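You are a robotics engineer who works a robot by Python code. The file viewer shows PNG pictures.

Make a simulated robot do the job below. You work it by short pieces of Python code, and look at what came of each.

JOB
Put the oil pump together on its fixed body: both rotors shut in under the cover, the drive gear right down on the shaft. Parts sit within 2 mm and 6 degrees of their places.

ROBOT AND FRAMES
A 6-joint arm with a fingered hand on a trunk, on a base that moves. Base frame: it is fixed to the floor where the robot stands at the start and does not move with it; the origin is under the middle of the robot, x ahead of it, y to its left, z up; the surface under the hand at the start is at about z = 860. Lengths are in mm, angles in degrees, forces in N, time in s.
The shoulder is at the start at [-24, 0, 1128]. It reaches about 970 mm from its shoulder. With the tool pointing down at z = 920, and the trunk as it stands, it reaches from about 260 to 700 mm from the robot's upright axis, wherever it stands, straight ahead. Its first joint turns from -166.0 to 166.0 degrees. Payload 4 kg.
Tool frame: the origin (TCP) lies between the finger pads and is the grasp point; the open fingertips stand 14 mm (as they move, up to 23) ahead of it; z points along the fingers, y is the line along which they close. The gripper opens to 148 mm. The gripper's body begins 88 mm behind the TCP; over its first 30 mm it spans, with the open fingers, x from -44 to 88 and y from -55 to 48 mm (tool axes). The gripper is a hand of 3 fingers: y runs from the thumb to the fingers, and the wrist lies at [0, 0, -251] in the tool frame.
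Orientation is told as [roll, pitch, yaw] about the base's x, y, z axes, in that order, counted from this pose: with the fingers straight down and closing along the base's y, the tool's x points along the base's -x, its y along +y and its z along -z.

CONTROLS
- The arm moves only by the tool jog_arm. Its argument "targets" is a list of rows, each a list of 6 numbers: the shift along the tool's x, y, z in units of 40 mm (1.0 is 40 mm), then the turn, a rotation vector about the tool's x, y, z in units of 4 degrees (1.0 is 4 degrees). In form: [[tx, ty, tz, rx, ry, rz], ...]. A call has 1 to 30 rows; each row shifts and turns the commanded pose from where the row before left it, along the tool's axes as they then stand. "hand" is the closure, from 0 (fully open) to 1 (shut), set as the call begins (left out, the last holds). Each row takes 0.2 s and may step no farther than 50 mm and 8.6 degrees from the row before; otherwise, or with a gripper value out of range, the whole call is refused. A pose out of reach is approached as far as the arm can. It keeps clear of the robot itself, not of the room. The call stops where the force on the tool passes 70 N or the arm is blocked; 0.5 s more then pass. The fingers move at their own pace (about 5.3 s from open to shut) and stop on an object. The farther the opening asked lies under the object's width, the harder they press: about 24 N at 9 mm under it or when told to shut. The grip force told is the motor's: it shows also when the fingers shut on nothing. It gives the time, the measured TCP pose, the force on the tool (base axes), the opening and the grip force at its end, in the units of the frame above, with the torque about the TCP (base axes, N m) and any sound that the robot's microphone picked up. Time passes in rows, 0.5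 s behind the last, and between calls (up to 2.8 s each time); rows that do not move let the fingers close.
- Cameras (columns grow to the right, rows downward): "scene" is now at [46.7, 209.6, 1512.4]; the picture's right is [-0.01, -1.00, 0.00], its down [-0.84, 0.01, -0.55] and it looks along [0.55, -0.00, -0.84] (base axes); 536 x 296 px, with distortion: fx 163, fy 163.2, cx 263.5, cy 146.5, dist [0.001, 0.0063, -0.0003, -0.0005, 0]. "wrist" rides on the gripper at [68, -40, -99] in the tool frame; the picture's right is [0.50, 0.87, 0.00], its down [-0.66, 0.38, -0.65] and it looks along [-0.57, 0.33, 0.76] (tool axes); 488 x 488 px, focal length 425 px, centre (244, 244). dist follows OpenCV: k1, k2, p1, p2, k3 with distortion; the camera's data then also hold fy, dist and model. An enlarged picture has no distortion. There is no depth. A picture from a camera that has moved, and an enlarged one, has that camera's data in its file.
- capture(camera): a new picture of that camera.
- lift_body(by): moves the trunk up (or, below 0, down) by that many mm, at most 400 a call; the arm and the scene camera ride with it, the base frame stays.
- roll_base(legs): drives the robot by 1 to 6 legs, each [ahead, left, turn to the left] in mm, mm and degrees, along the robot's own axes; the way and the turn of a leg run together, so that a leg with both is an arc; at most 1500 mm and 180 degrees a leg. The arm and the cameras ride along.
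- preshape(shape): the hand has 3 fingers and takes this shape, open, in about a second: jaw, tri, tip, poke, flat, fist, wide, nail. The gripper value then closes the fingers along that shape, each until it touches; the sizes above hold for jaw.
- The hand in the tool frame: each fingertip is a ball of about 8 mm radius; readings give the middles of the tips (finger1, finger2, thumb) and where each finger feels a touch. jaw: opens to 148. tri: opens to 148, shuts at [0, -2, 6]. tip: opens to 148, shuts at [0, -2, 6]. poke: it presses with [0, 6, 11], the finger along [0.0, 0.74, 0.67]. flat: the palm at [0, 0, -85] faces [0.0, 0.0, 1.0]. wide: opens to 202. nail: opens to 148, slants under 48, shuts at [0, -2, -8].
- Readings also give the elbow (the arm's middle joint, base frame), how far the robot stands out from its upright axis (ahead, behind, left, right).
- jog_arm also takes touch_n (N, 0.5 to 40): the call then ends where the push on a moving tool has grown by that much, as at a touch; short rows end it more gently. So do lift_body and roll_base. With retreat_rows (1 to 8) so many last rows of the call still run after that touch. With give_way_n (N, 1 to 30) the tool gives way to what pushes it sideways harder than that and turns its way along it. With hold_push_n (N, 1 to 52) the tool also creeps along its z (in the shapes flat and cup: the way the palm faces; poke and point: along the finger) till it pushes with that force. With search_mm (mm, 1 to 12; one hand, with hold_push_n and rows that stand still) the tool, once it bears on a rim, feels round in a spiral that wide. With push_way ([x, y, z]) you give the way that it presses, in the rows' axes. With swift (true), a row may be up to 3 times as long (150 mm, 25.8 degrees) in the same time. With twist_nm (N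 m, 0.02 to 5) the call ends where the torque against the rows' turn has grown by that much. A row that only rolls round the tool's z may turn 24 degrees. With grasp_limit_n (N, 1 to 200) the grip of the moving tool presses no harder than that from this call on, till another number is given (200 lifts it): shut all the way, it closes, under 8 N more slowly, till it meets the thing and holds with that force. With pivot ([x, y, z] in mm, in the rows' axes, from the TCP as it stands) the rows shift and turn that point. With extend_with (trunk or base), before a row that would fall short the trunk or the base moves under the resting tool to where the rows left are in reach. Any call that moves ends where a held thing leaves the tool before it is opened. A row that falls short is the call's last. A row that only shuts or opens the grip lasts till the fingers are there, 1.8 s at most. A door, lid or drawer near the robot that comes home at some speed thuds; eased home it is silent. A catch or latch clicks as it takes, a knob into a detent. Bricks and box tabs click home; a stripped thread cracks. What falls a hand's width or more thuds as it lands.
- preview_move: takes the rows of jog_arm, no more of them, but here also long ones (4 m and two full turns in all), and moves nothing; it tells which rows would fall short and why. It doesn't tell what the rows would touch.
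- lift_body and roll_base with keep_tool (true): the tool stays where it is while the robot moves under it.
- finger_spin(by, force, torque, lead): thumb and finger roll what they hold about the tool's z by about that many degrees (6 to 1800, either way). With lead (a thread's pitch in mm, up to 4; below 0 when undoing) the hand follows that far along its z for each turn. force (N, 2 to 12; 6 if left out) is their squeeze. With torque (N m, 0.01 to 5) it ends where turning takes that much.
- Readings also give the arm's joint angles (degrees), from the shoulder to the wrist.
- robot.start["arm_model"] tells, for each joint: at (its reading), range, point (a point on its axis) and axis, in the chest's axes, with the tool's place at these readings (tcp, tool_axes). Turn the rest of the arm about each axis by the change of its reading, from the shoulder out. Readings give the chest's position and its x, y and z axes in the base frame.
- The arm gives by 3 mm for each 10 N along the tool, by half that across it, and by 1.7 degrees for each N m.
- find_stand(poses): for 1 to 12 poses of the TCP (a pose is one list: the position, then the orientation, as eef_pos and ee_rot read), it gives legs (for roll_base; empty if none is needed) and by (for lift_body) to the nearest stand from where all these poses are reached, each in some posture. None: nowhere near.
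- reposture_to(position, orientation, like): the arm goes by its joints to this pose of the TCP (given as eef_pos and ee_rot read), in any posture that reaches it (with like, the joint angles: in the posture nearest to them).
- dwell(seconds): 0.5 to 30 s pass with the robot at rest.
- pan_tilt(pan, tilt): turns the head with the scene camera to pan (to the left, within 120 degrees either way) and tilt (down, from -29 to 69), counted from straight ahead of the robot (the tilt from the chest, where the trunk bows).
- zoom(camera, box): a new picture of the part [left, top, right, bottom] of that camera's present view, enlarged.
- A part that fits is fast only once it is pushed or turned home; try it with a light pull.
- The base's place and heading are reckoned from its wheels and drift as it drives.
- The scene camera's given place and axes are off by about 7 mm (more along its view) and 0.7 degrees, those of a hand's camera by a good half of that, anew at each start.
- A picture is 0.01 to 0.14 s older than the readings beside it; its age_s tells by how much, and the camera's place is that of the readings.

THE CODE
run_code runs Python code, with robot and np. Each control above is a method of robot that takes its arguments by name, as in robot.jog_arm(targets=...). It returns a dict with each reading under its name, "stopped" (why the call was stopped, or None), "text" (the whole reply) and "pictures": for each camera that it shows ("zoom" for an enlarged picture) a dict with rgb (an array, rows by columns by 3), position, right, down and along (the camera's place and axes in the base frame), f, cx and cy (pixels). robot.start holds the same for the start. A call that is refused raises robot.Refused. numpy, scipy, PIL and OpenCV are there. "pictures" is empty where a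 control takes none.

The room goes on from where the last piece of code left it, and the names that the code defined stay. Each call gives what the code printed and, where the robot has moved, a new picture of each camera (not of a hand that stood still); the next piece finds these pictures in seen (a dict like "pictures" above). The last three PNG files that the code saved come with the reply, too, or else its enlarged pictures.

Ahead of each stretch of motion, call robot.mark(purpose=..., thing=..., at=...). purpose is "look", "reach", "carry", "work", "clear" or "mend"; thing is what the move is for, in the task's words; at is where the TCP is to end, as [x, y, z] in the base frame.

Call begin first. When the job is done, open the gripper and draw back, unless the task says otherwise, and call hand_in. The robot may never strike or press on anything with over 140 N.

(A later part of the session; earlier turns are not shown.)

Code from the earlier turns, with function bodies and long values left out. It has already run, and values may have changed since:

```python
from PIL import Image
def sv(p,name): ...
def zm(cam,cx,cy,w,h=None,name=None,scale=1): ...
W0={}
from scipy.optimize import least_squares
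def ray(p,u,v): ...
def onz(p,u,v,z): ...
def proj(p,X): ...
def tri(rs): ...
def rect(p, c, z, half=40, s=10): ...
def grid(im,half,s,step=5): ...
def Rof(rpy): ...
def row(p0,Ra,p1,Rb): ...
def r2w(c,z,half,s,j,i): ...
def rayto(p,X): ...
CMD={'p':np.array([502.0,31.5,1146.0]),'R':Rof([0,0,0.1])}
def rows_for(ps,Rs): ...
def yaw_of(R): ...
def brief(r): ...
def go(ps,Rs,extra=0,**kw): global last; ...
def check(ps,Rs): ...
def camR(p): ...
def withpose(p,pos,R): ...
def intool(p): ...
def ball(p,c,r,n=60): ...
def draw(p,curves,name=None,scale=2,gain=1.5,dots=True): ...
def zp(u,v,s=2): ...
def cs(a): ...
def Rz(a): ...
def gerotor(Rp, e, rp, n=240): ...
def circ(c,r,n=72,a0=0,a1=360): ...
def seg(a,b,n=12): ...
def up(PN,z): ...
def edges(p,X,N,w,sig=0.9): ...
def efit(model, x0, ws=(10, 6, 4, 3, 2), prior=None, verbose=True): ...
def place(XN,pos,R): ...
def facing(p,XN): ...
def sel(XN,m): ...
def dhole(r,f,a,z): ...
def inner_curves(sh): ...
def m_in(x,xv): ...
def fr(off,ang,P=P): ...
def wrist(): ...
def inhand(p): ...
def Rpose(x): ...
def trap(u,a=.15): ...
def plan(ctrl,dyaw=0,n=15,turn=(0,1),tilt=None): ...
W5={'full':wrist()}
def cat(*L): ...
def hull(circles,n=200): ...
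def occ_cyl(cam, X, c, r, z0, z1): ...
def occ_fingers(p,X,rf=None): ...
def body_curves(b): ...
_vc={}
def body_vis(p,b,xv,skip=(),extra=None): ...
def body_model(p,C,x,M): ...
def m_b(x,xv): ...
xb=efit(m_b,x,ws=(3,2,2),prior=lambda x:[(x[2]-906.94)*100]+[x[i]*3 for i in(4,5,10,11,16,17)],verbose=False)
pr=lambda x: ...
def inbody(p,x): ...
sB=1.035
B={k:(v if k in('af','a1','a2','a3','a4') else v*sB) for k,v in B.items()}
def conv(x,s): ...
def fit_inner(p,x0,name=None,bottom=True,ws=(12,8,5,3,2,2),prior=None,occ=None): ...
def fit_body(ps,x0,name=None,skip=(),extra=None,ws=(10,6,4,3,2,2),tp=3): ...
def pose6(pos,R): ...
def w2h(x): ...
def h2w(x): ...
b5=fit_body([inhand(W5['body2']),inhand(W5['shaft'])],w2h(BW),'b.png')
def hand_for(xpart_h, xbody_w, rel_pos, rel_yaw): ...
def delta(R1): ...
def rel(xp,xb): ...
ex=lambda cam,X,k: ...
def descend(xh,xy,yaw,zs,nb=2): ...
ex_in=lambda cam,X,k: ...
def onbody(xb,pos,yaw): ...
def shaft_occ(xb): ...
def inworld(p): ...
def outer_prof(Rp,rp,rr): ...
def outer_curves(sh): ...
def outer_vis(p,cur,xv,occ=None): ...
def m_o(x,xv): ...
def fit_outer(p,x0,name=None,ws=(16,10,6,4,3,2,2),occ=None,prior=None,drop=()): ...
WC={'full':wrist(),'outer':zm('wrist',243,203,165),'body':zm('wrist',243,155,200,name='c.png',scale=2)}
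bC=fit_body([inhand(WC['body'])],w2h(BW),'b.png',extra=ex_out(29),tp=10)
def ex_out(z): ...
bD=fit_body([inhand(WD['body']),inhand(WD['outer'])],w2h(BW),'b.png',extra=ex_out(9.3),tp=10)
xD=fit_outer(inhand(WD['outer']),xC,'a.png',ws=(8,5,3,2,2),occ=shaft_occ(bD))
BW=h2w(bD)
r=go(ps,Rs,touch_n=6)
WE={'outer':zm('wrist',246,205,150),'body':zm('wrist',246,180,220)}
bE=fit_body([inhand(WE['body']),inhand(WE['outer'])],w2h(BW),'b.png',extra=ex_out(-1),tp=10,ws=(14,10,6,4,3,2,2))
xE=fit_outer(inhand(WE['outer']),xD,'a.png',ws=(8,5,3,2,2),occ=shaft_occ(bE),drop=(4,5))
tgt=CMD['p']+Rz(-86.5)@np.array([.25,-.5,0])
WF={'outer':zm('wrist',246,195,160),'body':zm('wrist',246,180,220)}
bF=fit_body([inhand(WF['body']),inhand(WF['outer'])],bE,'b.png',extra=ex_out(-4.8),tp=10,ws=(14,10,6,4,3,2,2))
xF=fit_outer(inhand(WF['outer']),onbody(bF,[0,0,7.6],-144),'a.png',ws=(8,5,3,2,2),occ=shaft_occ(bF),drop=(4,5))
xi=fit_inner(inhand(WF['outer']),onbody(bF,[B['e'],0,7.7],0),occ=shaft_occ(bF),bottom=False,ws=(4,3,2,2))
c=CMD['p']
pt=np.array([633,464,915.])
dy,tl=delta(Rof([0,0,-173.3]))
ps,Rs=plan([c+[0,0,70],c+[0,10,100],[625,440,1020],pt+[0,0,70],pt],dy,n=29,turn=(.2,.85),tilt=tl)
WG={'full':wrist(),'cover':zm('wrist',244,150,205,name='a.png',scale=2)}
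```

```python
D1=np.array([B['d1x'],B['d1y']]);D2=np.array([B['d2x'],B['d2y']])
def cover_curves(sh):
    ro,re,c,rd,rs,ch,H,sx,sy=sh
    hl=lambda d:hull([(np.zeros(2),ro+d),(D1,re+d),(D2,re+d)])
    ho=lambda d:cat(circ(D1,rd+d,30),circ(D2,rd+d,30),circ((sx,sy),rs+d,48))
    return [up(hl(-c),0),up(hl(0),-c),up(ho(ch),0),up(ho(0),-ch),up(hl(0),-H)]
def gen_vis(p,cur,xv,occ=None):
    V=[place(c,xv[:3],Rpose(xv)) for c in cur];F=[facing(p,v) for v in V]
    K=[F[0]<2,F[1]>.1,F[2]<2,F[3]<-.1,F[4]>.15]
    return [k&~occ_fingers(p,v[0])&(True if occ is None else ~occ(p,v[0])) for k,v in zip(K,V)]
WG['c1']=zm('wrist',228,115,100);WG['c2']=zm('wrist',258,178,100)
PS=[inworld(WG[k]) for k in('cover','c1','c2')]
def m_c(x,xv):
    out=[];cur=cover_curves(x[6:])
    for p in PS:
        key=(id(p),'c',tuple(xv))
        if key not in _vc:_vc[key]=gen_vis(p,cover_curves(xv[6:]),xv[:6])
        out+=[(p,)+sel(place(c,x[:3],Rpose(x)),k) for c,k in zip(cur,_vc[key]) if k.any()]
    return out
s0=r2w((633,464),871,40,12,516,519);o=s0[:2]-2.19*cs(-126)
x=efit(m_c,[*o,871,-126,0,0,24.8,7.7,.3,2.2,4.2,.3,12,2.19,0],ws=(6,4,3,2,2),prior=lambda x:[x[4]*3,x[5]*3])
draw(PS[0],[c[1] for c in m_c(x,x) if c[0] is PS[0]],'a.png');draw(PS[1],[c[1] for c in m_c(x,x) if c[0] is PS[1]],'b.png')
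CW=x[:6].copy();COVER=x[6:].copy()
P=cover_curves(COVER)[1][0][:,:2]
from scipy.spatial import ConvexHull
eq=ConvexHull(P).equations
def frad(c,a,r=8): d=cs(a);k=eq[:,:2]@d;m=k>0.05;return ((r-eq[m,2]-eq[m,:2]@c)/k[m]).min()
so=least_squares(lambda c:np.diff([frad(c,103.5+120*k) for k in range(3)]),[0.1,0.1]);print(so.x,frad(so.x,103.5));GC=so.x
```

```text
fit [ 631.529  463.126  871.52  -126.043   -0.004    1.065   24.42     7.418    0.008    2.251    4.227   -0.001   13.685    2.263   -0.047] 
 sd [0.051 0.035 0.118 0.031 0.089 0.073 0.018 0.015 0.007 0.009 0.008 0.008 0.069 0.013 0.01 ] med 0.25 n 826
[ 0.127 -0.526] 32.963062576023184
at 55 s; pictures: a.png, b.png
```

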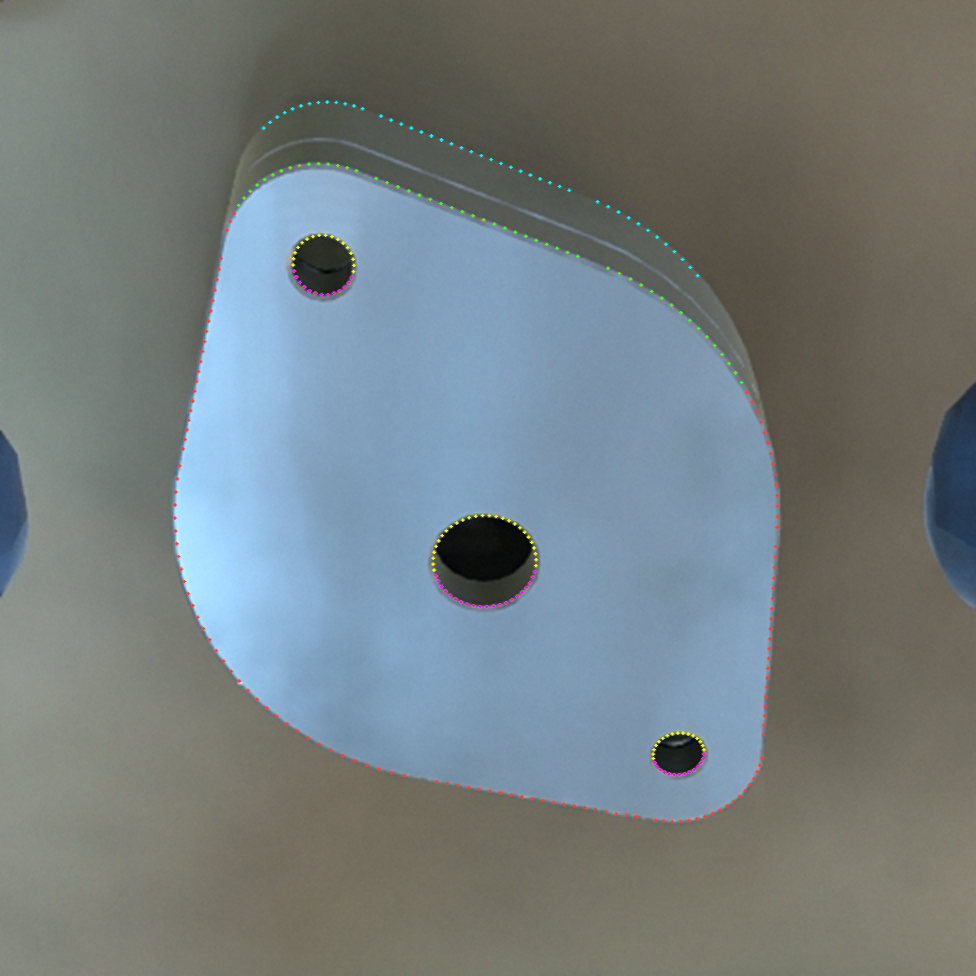

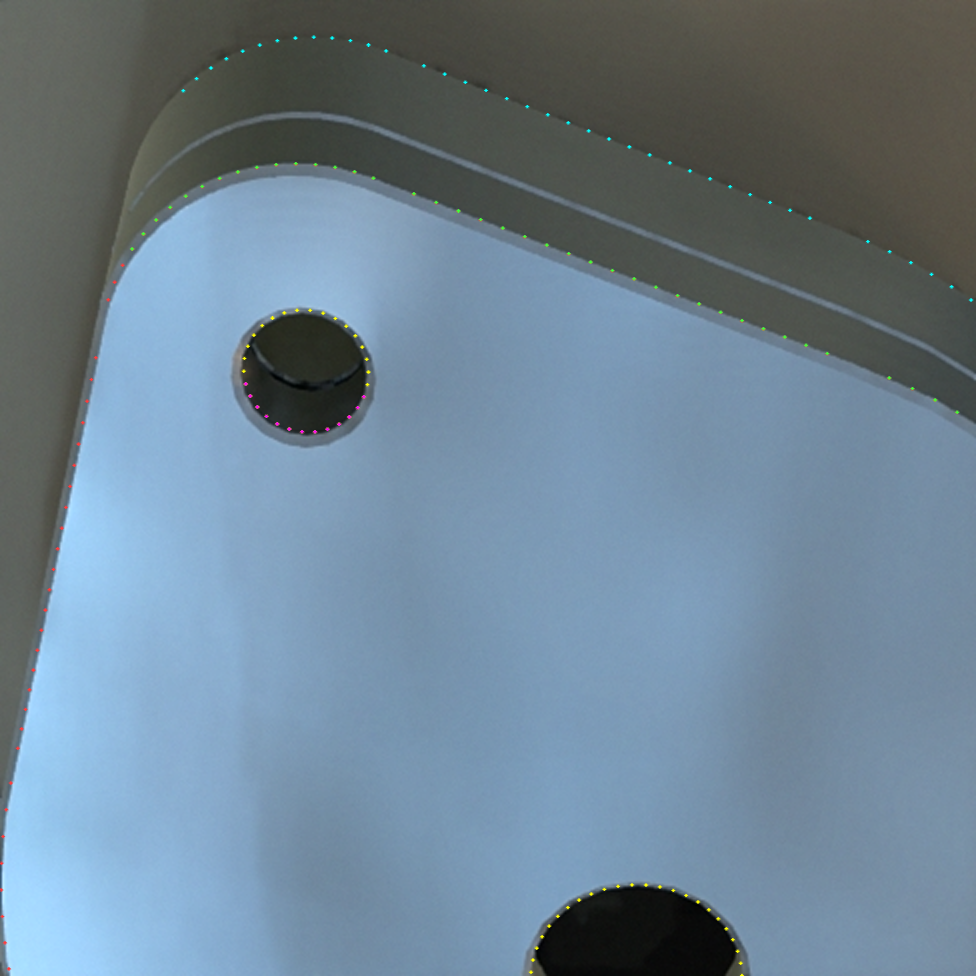

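```python
WG['c3']=zm('wrist',215,175,90);WG['c4']=zm('wrist',270,125,90)
PS=[inworld(WG[k]) for k in('c1','c2','c3','c4')]
x0=[*CW[:4],0,0,24.55,7.55,.3,2.25,4.23,.3,13.4,2.2,0];x0[2]+=.15
x=efit(m_c,x0,ws=(2.5,2,2,1.5),prior=lambda x:[x[4]*100,x[5]*100,(x[8]-.3)*1000,(x[11]-.3)*1000])
x=efit(m_c,x,ws=(2,1.5,1.5),prior=lambda x:[x[4]*3,x[5]*3])
draw(PS[0],[c[1] for c in m_c(x,x) if c[0] is PS[0]],'a.png');draw(PS[1],[c[1] for c in m_c(x,x) if c[0] is PS[1]],'b.png')
CW=x[:6].copy();COVER=x[6:].copy()
```

```text
fit [ 631.63   463.234  872.259 -126.03     0.002   -0.001   24.583    7.548    0.3      2.247    4.204    0.3     13.192    2.275   -0.028] 
 sd [0.022 0.016 0.05  0.014 0.006 0.005 0.009 0.01  0.001 0.006 0.005 0.001 0.023 0.008 0.009] med 0.25 n 662
fit [ 631.724  463.295  872.497 -126.084    0.206   -0.058   24.575    7.561    0.323    2.224    4.181    0.333   13.078    2.268   -0.029] 
 sd [0.034 0.023 0.077 0.02  0.055 0.039 0.013 0.01  0.005 0.007 0.006 0.006 0.037 0.009 0.009] med 0.24 n 659
at 55 s; pictures: a.png, b.png
```

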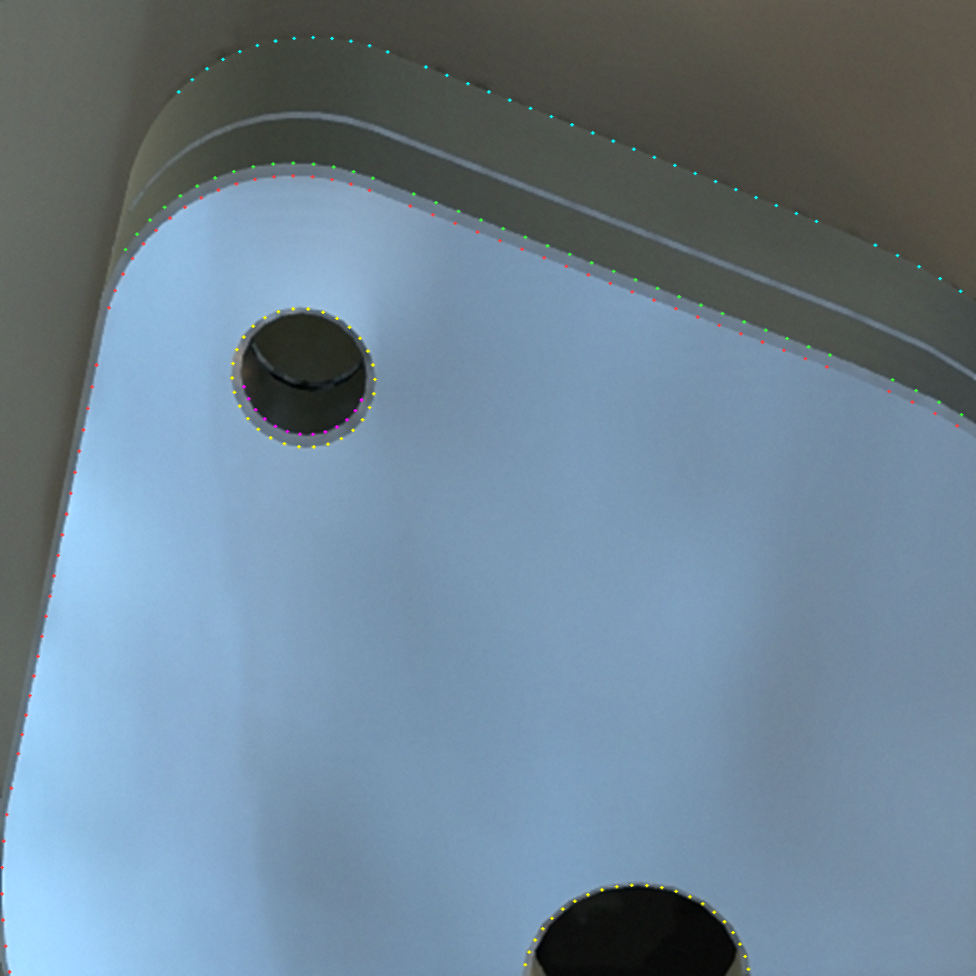

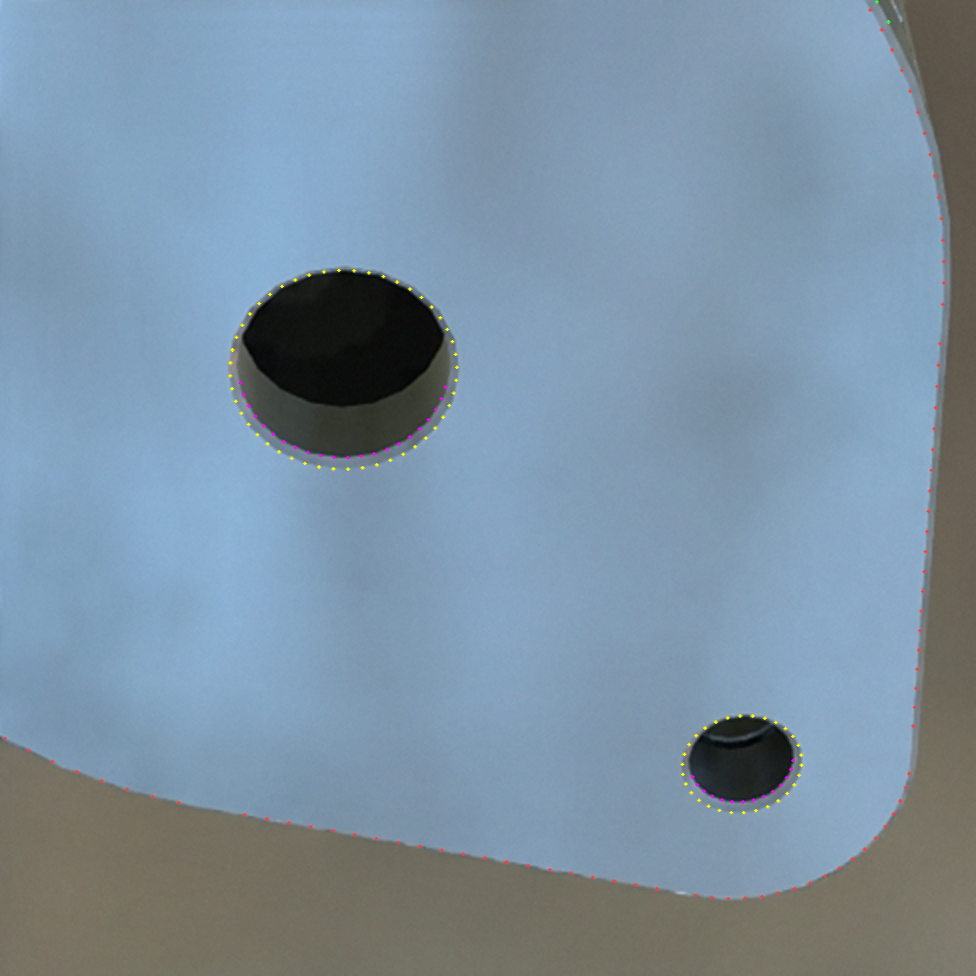

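```python
def fit_gen(cur,PS,x0,name=None,ws=(16,10,6,4,3,2,1.5),occ=None,prior=None,drop=(),verbose=True):
    tag=np.random.rand()
    def m(x,xv):
        out=[]
        for p in PS:
            key=(id(p),tag,tuple(xv))
            if key not in _vc:_vc[key]=gen_vis(p,cur,xv,occ)
            out+=[(p,)+sel(place(c,x[:3],Rpose(x)),k) for i,(c,k) in enumerate(zip(cur,_vc[key])) if k.any() and i not in drop]
        return out
    x=efit(m,x0,ws=ws,prior=prior,verbose=verbose)
    if name:
        M=m(x,x);ims=[draw(p,[c[1] for c in M if c[0] is p],scale=2 if len(PS)==1 else 1.5,gain=1.3) for p in PS]
        if len(ims)==4: im=np.vstack([np.hstack(ims[:2]),np.hstack(ims[2:])])
        else: im=np.hstack(ims)
        Image.fromarray(im).save(name)
    return x
def hz(u,v,w,rf):
    p=inhand(zm('wrist',u,v,w));p['rf']=rf;KEEP.append(p);return p
KEEP=[]
yw=CW[3]+103.5-150
pt=np.array([*CW[:2],876.6])+Rz(CW[3])@[*GC,0]-Rz(yw)@[.6,.6,0]
dy,tl=delta(Rof([0,0,yw]));print(pt,dy)
robot.mark(purpose='reach',thing='cover',at=pt.tolist())
ps,Rs=plan([pt+[0,0,22],pt+[0,0,4],pt],dy,n=8)
r=go(ps,Rs,hand=0.58,touch_n=3)
CC=cover_curves(COVER)
pH=hz(243,200,220,39)
xH=fit_gen(CC,[pH],w2h(CW),'b.png')
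if r['stopped'] is None and np.linalg.norm(xH[:3]-w2h(CW)[:3])<2:
    go([],[],extra=5,hand=1.0,grasp_limit_n=16)
    pI=hz(243,200,220,30)
    xI=fit_gen(CC,[pI],xH,'a.png')
```

```text
[631.741 464.175 876.6  ] 0.7164876927578648
time: 56.8
eef_pos: [634.6, 464.1, 875.8]
ee_rot: [0.3, 0.0, -172.8]
contact_force: [0.1, -0.7, -0.4]
torque: [-0.03, -0.02, -0.01]
grip_width: 60.8
finger_force: 0.1
shape: jaw
fingertips: [[33.5, 18.9, 6.0], [-32.5, 19.2, 5.9], [-0.2, -39.1, 5.5]]
joint angles: [-30.0, 50.0, 0.0, 70.2, -4.9, 53.6, 115.4]
elbow: [377.5, 306.3, 1303.0]
joints allow a turn about the tool's z of: [50.0, -280.0]
trunk travel left (down, up): [-277.0, 40.0]
robot x, y, heading: [110.0, 152.1, 0.1]
stands out: [614.0, 276.0, 389.0, 260.0]
chest position: [54.7, 151.1, 1130.7]
chest axes: [[0.9915, 0.0001, -0.1302], [-0.0001, 1.0, 0.0], [0.1302, 0.0, 0.9915]]
head pan, tilt: [-0.3, 56.9]
CMD [631.741 464.175 876.6  ] -172.58351230724213
fit [ 0.79   0.965 -4.063 46.228 -0.276  0.086] 
 sd [0.021 0.012 0.038 0.032 0.047 0.048] med 0.2 n 436
time: 58.8
eef_pos: [634.6, 464.1, 875.8]
ee_rot: [0.3, 0.0, -172.8]
contact_force: [-0.1, 0.5, -0.4]
mean force: [-0.07, 0.07, 0.15]
torque: [0.03, 0.0, 0.02]
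grip_width: 44.1
finger_force: 15.9
shape: jaw
fingertips: [[25.4, 15.2, 6.1], [-25.3, 14.3, 4.7], [0.2, -28.8, 6.6]]
touch: [[21.5, 12.8, 6.2], [-20.2, 13.5, 4.5], [0.8, -24.3, 6.0]]
joint angles: [-30.0, 50.0, 0.0, 70.2, -4.9, 53.5, 115.4]
elbow: [377.5, 306.3, 1303.0]
joints allow a turn about the tool's z of: [50.0, -280.0]
trunk travel left (down, up): [-277.0, 40.0]
robot x, y, heading: [110.0, 152.1, 0.1]
stands out: [614.0, 276.0, 384.0, 260.0]
chest position: [54.8, 151.1, 1130.7]
chest axes: [[0.9915, 0.0001, -0.1302], [-0.0001, 1.0, 0.0], [0.1302, 0.0, 0.9915]]
head pan, tilt: [-0.3, 56.9]
CMD [631.741 464.175 876.6  ] -172.58351230724213
fit [-1.337  0.846 -3.345 46.199 -0.238 -0.656] 
 sd [0.022 0.014 0.04  0.033 0.052 0.052] med 0.21 n 363
at 59 s; pictures: scene, wrist, b.png, a.png
```

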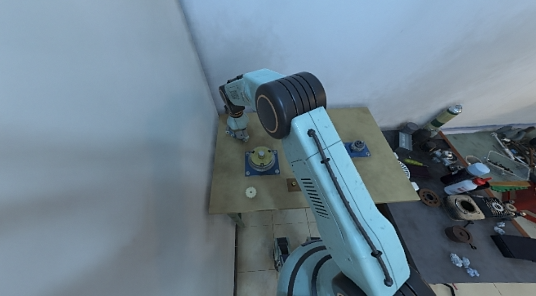

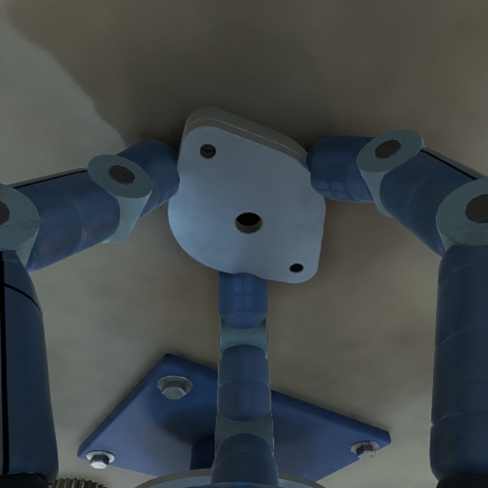

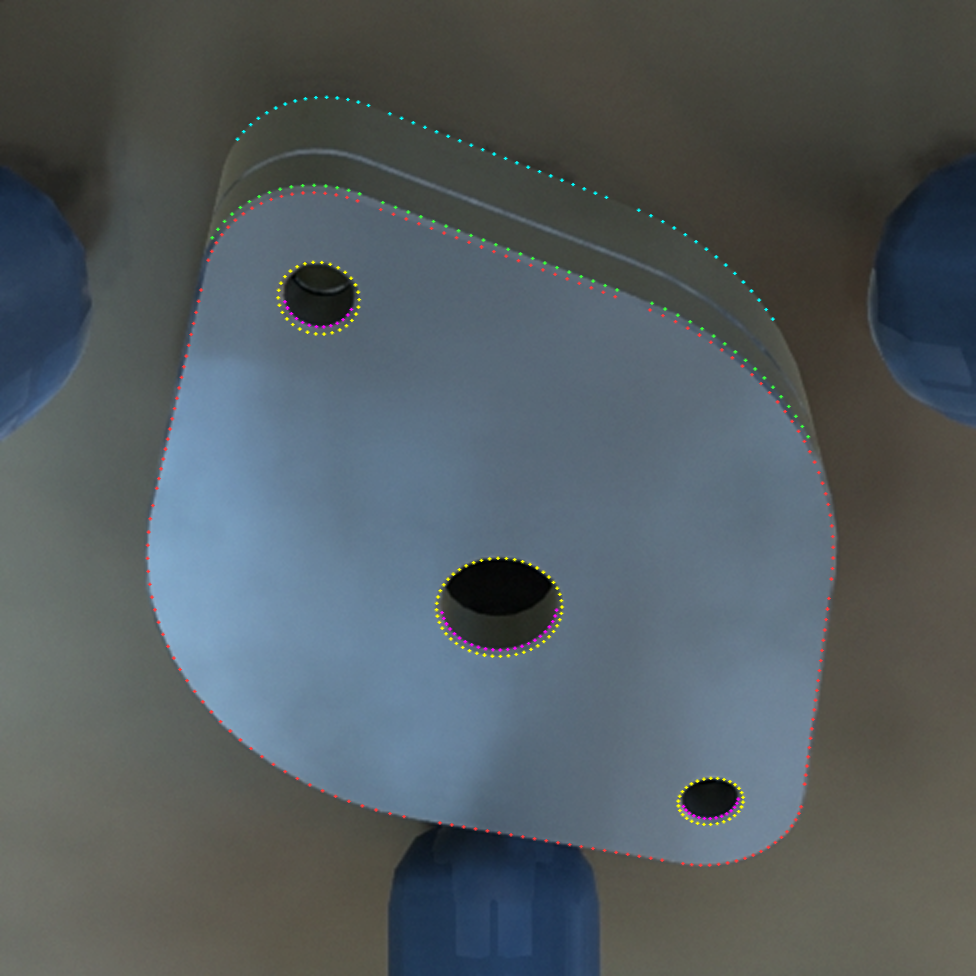

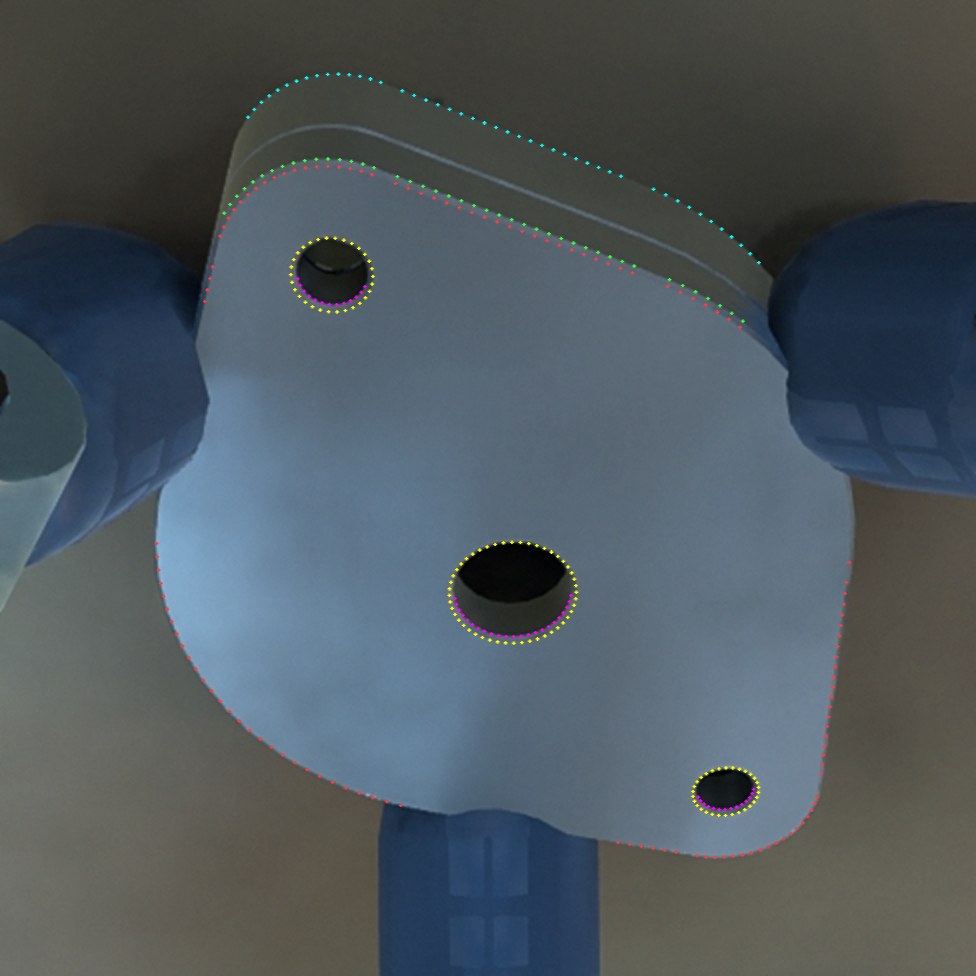

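```python
vb=[(inbody(inhand(W5['plate']),b5)),(inbody(inhand(WC['bl']),bC)),(inbody(inhand(WC['br']),bC)),(inbody(inhand(WF['br']),bF))]
x0b=xb[6:12].copy();x0b[:3]=W0['body']['position']+(x0b[:3]-W0['body']['position'])*sB
vb0=[inbody(W0[k],x0b) for k in('b1','b2','b3','b4','plate')]
print(tri([ray(vb[0],*zp(855,341)),ray(vb0[4],*zp(123,564))]))
print(tri([ray(vb[0],*zp(100,343)),ray(vb0[4],*zp(840,523))]))
ims=[rect(vb[3],(48,-28),-32.5,12,16),rect(vb[2],(48,-28),-32.5,12,16),rect(vb[1],(-48,28),-32.5,12,16),rect(vb[0],(48,28),-32.5,12,16),rect(vb[0],(-48,-28),-32.5,12,16),rect(vb0[0],(48,-28),-32.5,12,16)]
ims=[grid(i,12,16,2) for i in ims]
Image.fromarray(np.vstack([np.hstack(ims[:3]),np.hstack(ims[3:])])).save('a.png')
```

```text
(array([ 49.965,  27.932, -33.904]), [np.float64(0.5610817607411165), np.float64(0.5610817607411361)])
(array([-45.723, -28.164, -33.141]), [np.float64(0.04751986891852459), np.float64(0.04751986891853385)])
at 59 s; pictures: a.png
```

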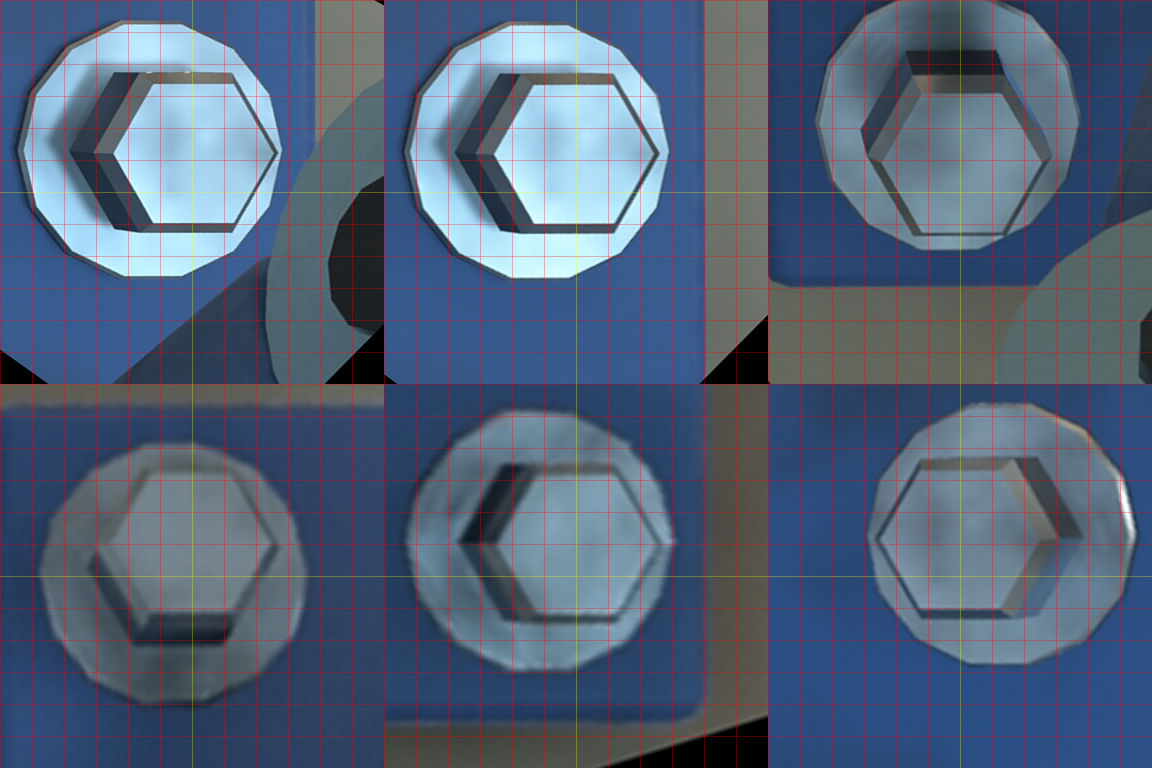

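```python
body_curves0=body_curves
def hexes(r): return cat(*[seg(np.array([2.22+48*i,28*j])+r*cs(30+60*k),np.array([2.22+48*i,28*j])+r*cs(90+60*k),7) for i in(-1,1) for j in(-1,1) for k in range(6)])
def body_curves(b):
    C=body_curves0(b)
    C['out']=(up(hull([(np.zeros(2),24.26),(D1,7.24),(D2,7.24)]),0),None)
    C['out2']=(up(hull([(np.zeros(2),24.57),(D1,7.55),(D2,7.55)]),-.32),lambda f:f>.1)
    C['hex']=(up(hexes(5.05),-32.65),None);C['hex2']=(up(hexes(5.75),-33.25),lambda f:f>-.2)
    return C
_vc.clear()
def occ_shape(cam,X,z0,z1,m=1.):
    o=occ_cyl(cam,X,(0,0),24.6+m,z0,z1)
    for D in (D1,D2):
        for t in (.25,.5,.75,1): o|=occ_cyl(cam,X,D*t,24.6-17*t+m,z0,z1)
    return o
def ex_cov(z,shaft=False):
    def f(cam,X,k):
        o=occ_shape(cam,X,z,z+13.1)
        if k in('st','st2'): return o&(not shaft)
        o|=occ_cyl(cam,X,(0,0),19,-5,7.8)
        if k.startswith('hex'): o|=occ_shape(cam,X,-18,0)
        if k in('floor','ports','sb','rim2'): o[:]=True
        return o
    return f
# check the extended model on stored pictures
t=[inhand(WF[k]) for k in('body','outer','br')];KEEP+=t
print(bF);fit_body(t,bF,extra=ex_cov(500),ws=(3,2,1.5))
BW=np.array([549.6,-72.9,903.7,-86.4,0,0])
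pt,Rt=hand_for(xI,BW,[0,0,30+13.1],0);dy,tl=delta(Rt);print(pt,dy,tl)
c=CMD['p']
ps,Rs=plan([c+[0,0,120],[628,430,1030],[pt[0],pt[1],1030],pt+[0,0,50],pt],dy,n=29,turn=(.2,.85),tilt=tl)
check(ps,Rs)
robot.mark(purpose='carry',thing='cover',at=[pt[0],pt[1],920])
go(ps,Rs)
pJ=hz(243,200,220,30)
xJ=fit_gen(CC,[pJ],xI,'a.png')
def at_body(xb,X):
    p=inhand(W0['full']);return proj(p,xb[:3]+Rpose(xb)@np.array(X,float))
def bolt_pics(xb,rf):
    L=[]
    for i in(-1,1):
        for j in(-1,1):
            u,v=at_body(xb,[2.2+48*i,28*j,-32.6])
            if 0<v<150: L.append(hz(u,max(v,42),84,rf))
    return L
xb0=w2h(BW);PJ=[hz(243,130,200,30)]+bolt_pics(xb0,30)
bJ=fit_body(PJ,xb0,'b.png',extra=ex_cov(30),ws=(16,10,6,4,3,2,1.5))
print(len(PJ),h2w(bJ),rel(xJ,bJ))
```

```text
[  0.139   1.847 -16.311 164.719  -0.051   0.398]
fit [ -0.021   1.779 -16.032 164.79    0.044   0.403] 
 sd [0.009 0.007 0.018 0.013 0.015 0.013] med 0.25 n 869
[548.036 -73.33  950.126] 39.984731195283544 [np.float64(0.32201655568879933), np.float64(-0.6188110047102201), 0]
max step 45.563312022594474 2.4959160471073165
every row is in reach
fingertips at the last pose, as now bent (base frame): [[577.0, -64.0, 945.0], [541.0, -101.0, 945.0], [527.0, -54.0, 944.0]]
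time: 64.9
eef_pos: [547.5, -73.3, 949.9]
ee_rot: [0.2, 0.4, -132.8]
contact_force: [-0.4, -0.6, -0.5]
torque: [-0.01, 0.02, 0.0]
grip_width: 44.5
finger_force: 16.3
shape: jaw
fingertips: [[26.0, 16.1, 5.6], [-25.1, 14.2, 5.0], [-0.4, -29.5, 4.9]]
touch: [[22.0, 12.9, 6.0], [-20.1, 14.1, 5.8], [1.4, -24.0, 4.1]]
joint angles: [26.6, 27.3, 0.0, 100.5, 5.2, 45.3, 12.8]
elbow: [305.5, 61.8, 1416.8]
joints allow a turn about the tool's z of: [160.0, -180.0]
trunk travel left (down, up): [-277.0, 40.0]
robot x, y, heading: [110.0, 152.1, 0.1]
stands out: [509.0, 276.0, 335.0, 293.0]
chest position: [54.8, 151.1, 1130.7]
chest axes: [[0.9915, 0.0001, -0.1303], [-0.0001, 1.0, 0.0001], [0.1303, -0.0001, 0.9915]]
head pan, tilt: [-0.3, 56.9]
CMD [548.036 -73.33  950.126] -132.59742135171462
fit [-1.42   1.253 -3.346 46.687 -0.617 -0.52 ] 
 sd [0.024 0.017 0.046 0.035 0.06  0.055] med 0.22 n 369
fit [ -0.858  -0.096 -46.302  46.325  -0.268  -0.534] 
 sd [0.053 0.025 0.185 0.043 0.054 0.057] med 0.24 n 297
2 [549.046 -72.374 903.837 -86.273   0.11   -0.059] [ 0.718  0.909 42.965  0.364 -0.23   0.263]
at 65 s; pictures: scene, wrist, a.png, b.png
```

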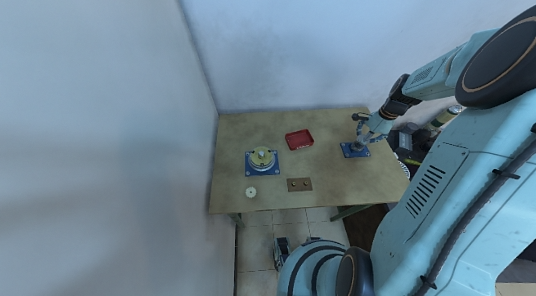

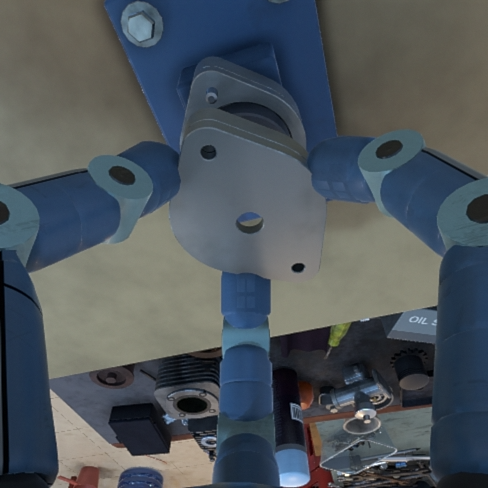

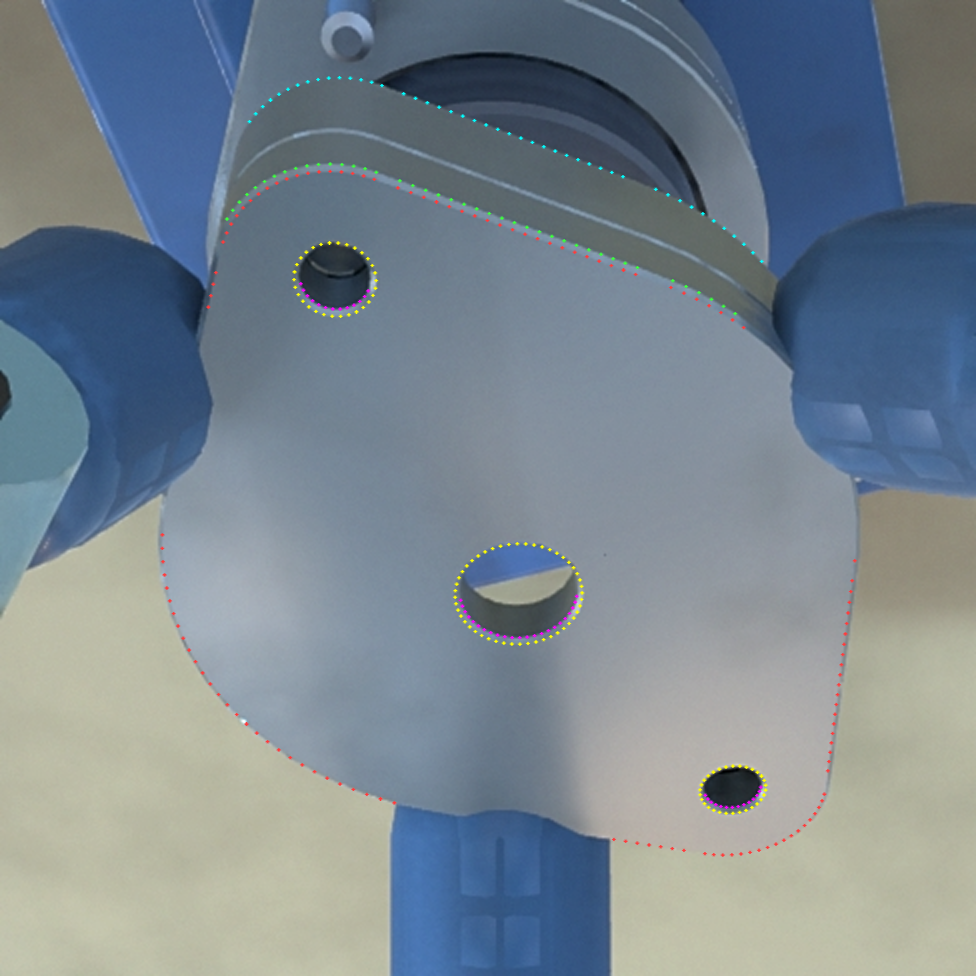

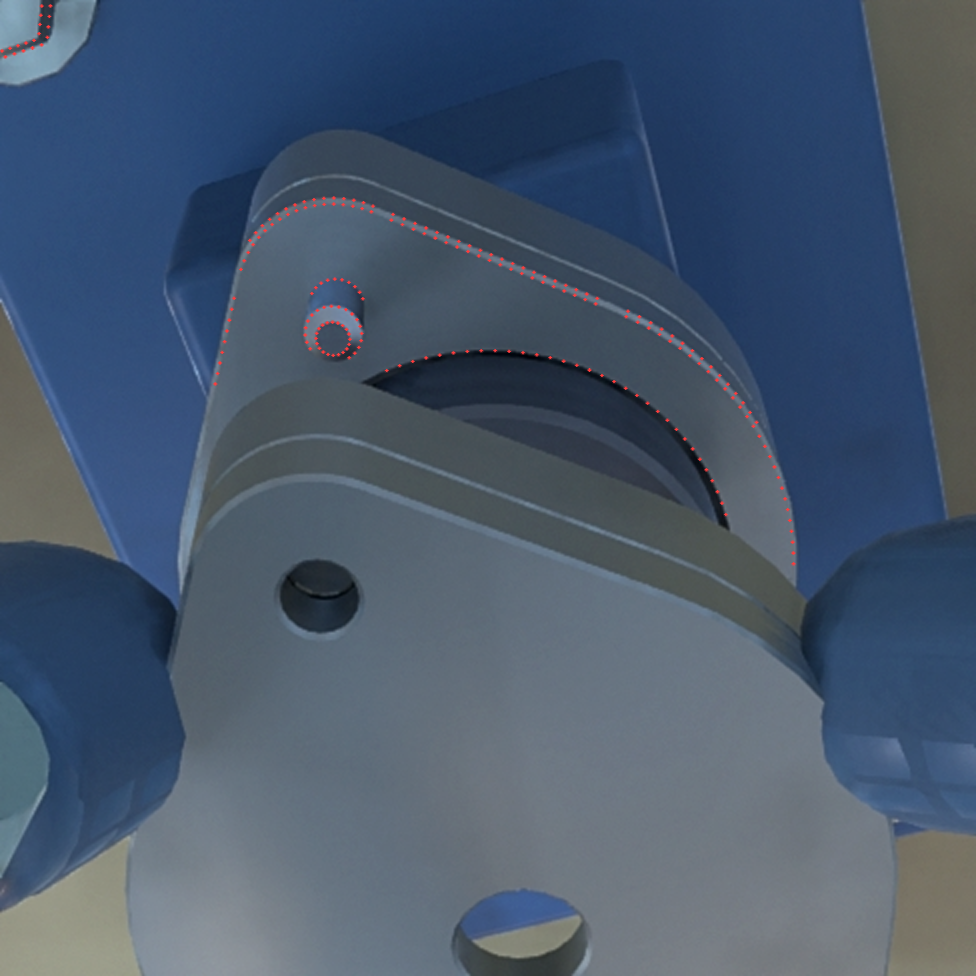

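```python
BW=h2w(bJ);BW[4:]=0
ps,Rs=descend(xJ,(0,0),0,np.array([28,24.5,21.5,19.8,19.2])+13.1,nb=3)
go(ps,Rs,touch_n=3)
PK=[hz(215,150,110,30),hz(280,170,110,30),hz(205,235,110,30),hz(280,245,110,30)]
xK=fit_gen(CC,PK,xJ,'a.png',ws=(10,6,4,3,2,1.5))
xb0=w2h(BW);PKb=[hz(243,120,150,30),hz(215,95,90,30)]+bolt_pics(xb0,30)
bK=fit_body(PKb,xb0,'b.png',extra=ex_cov(19),ws=(10,6,4,3,2,1.5))
print(len(PKb),h2w(bK),rel(xK,bK))
```

```text
time: 66.3
eef_pos: [547.6, -72.5, 939.5]
ee_rot: [1.0, 0.3, -132.9]
contact_force: [0.0, 0.5, -0.4]
torque: [0.01, -0.03, 0.01]
grip_width: 44.5
finger_force: 16.3
shape: jaw
fingertips: [[26.0, 16.1, 5.6], [-25.1, 14.2, 5.0], [-0.4, -29.5, 4.9]]
touch: [[22.2, 12.4, 5.9], [-19.3, 13.9, 6.0], [1.0, -23.6, 4.6]]
joint angles: [26.4, 27.8, 0.0, 101.9, 5.1, 42.7, 13.0]
elbow: [311.5, 58.7, 1412.5]
joints allow a turn about the tool's z of: [160.0, -180.0]
trunk travel left (down, up): [-277.0, 40.0]
robot x, y, heading: [110.0, 152.1, 0.1]
stands out: [507.0, 276.0, 335.0, 292.0]
chest position: [54.7, 151.1, 1130.7]
chest axes: [[0.9915, 0.0001, -0.1302], [-0.0001, 1.0, 0.0], [0.1302, 0.0, 0.9915]]
head pan, tilt: [-0.3, 56.9]
CMD [547.115 -72.557 939.456] -132.95779573806536
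fit [-1.456  1.269 -3.258 46.751 -0.561 -0.472] 
 sd [0.013 0.009 0.024 0.016 0.032 0.029] med 0.25 n 481
fit [ -1.2     1.274 -34.906  46.64   -0.509  -0.226] 
 sd [0.044 0.019 0.141 0.035 0.045 0.043] med 0.28 n 286
3 [549.356 -72.571 904.579 -86.32    0.141  -0.279] [-0.297 -0.101 31.647  0.11  -0.215 -0.131]
at 66 s; pictures: scene, wrist, a.png, b.png
```

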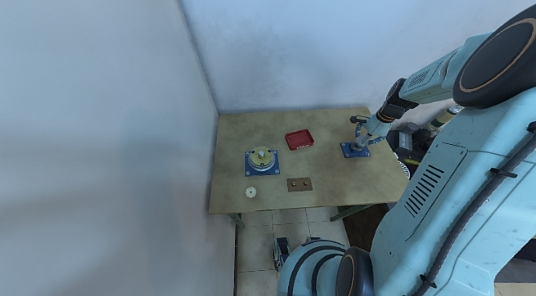

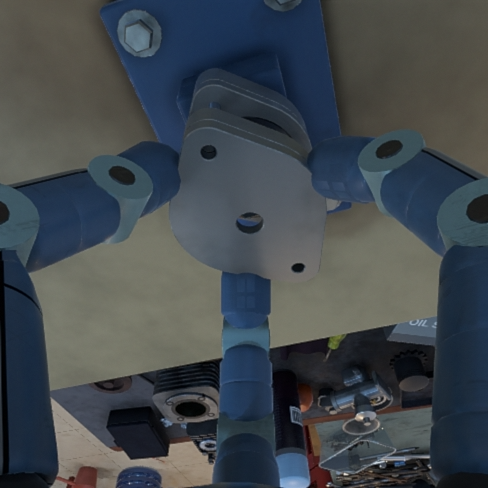

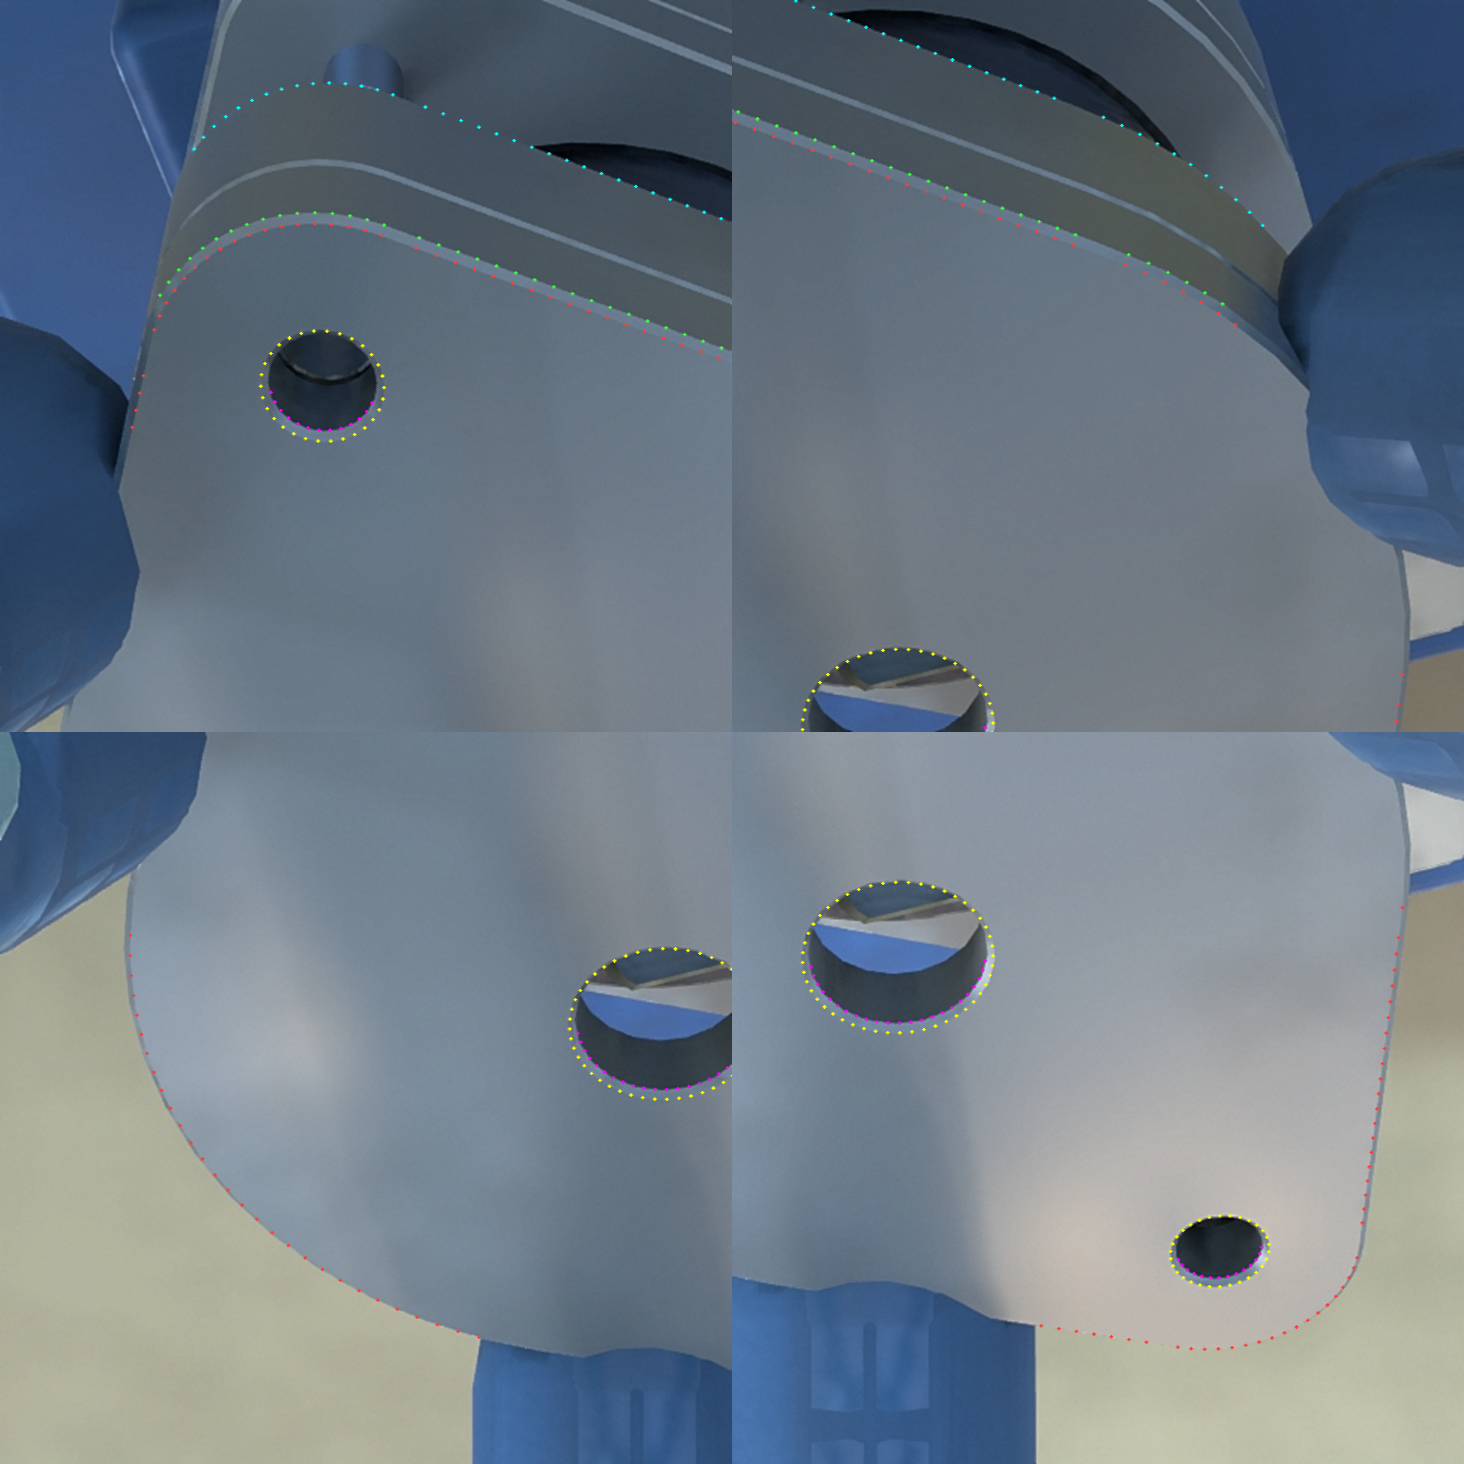

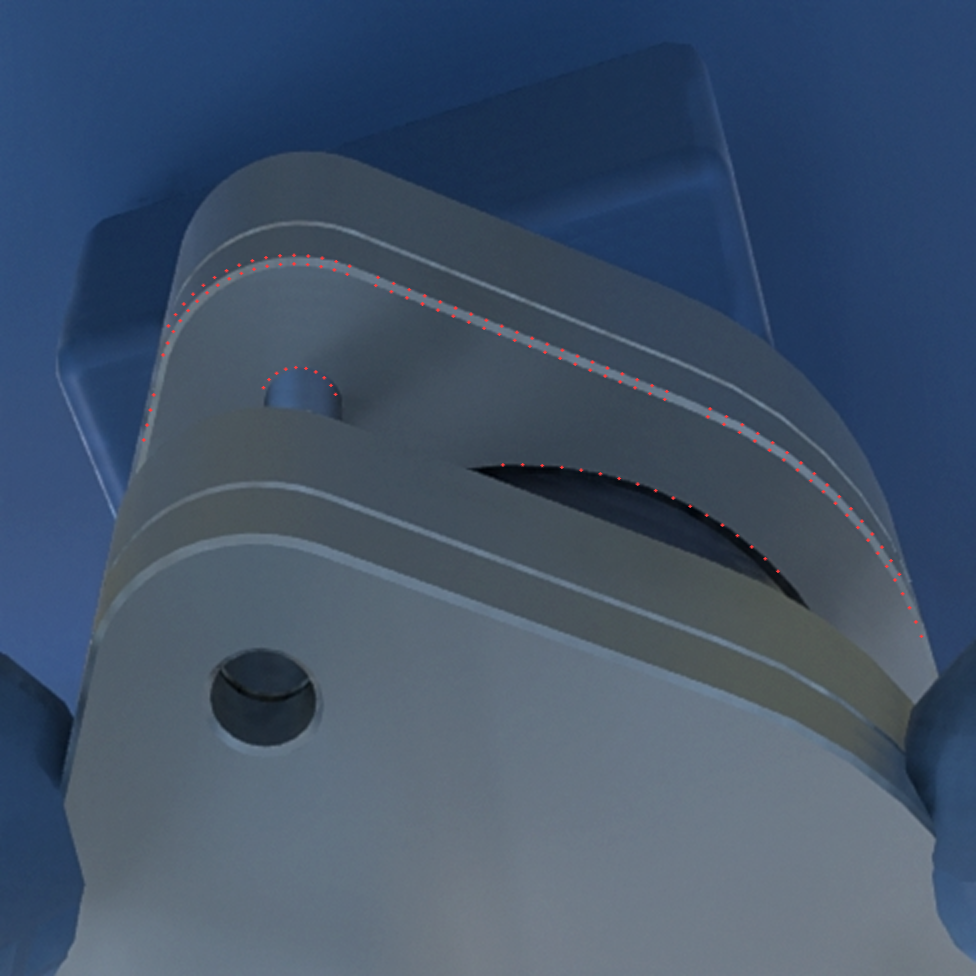

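```python
def bscore(PS,x,extra):
    C=body_curves(B);s=0
    for p in PS:
        _,X,N=body_model(p,C,x,body_vis(p,B,x,(),extra))
        q,nv,w=edges(p,X,N,2);d=((proj(p,X)-q)*nv).sum(1);s+=(w*np.exp(-(d/.7)**2)).sum()
    return s
import io,contextlib
def multi_body(PS,xb0,extra,name=None,n=10):
    rng=np.random.default_rng(0);out=[];d=xb0[:3]-PS[0]['position'];d/=-d[2]
    for k in range(n):
        x0=xb0.copy();x0[:3]+=d*rng.normal(0,.6)+rng.normal(0,.15,3);x0[3]+=rng.normal(0,.15)
        with contextlib.redirect_stdout(io.StringIO()): x=fit_body(PS,x0,extra=extra,ws=(5,3,2,1.5),tp=5)
        out.append((bscore(PS,x,extra),x))
    out.sort(key=lambda t:-t[0])
    for s,x in out[:5]: print(round(s),x)
    x=out[0][1]
    if name: M=body_model(PS[0],body_curves(B),x,body_vis(PS[0],B,x,(),extra));draw(PS[0],[M[1]],name,gain=1.2)
    return x
print(bscore(PKb,bK,ex_cov(19)))
bK=multi_body(PKb,xb0,ex_cov(19),'b.png')
print(h2w(bK),rel(xK,bK))
```

```text
173.18440139888435
171 [ -1.231   1.241 -34.813  46.666  -0.439  -0.22 ]
169 [ -1.498   1.012 -33.991  46.851   0.077  -0.167]
168 [ -1.487   1.02  -34.021  46.837   0.055  -0.178]
160 [ -1.539   0.911 -33.949  46.569  -0.683  -0.003]
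160 [ -1.54    0.909 -33.944  46.57   -0.677  -0.006]
[549.352 -72.527 904.671 -86.293   0.097  -0.335] [-0.227 -0.071 31.555  0.084 -0.268 -0.084]
at 66 s; pictures: b.png
```

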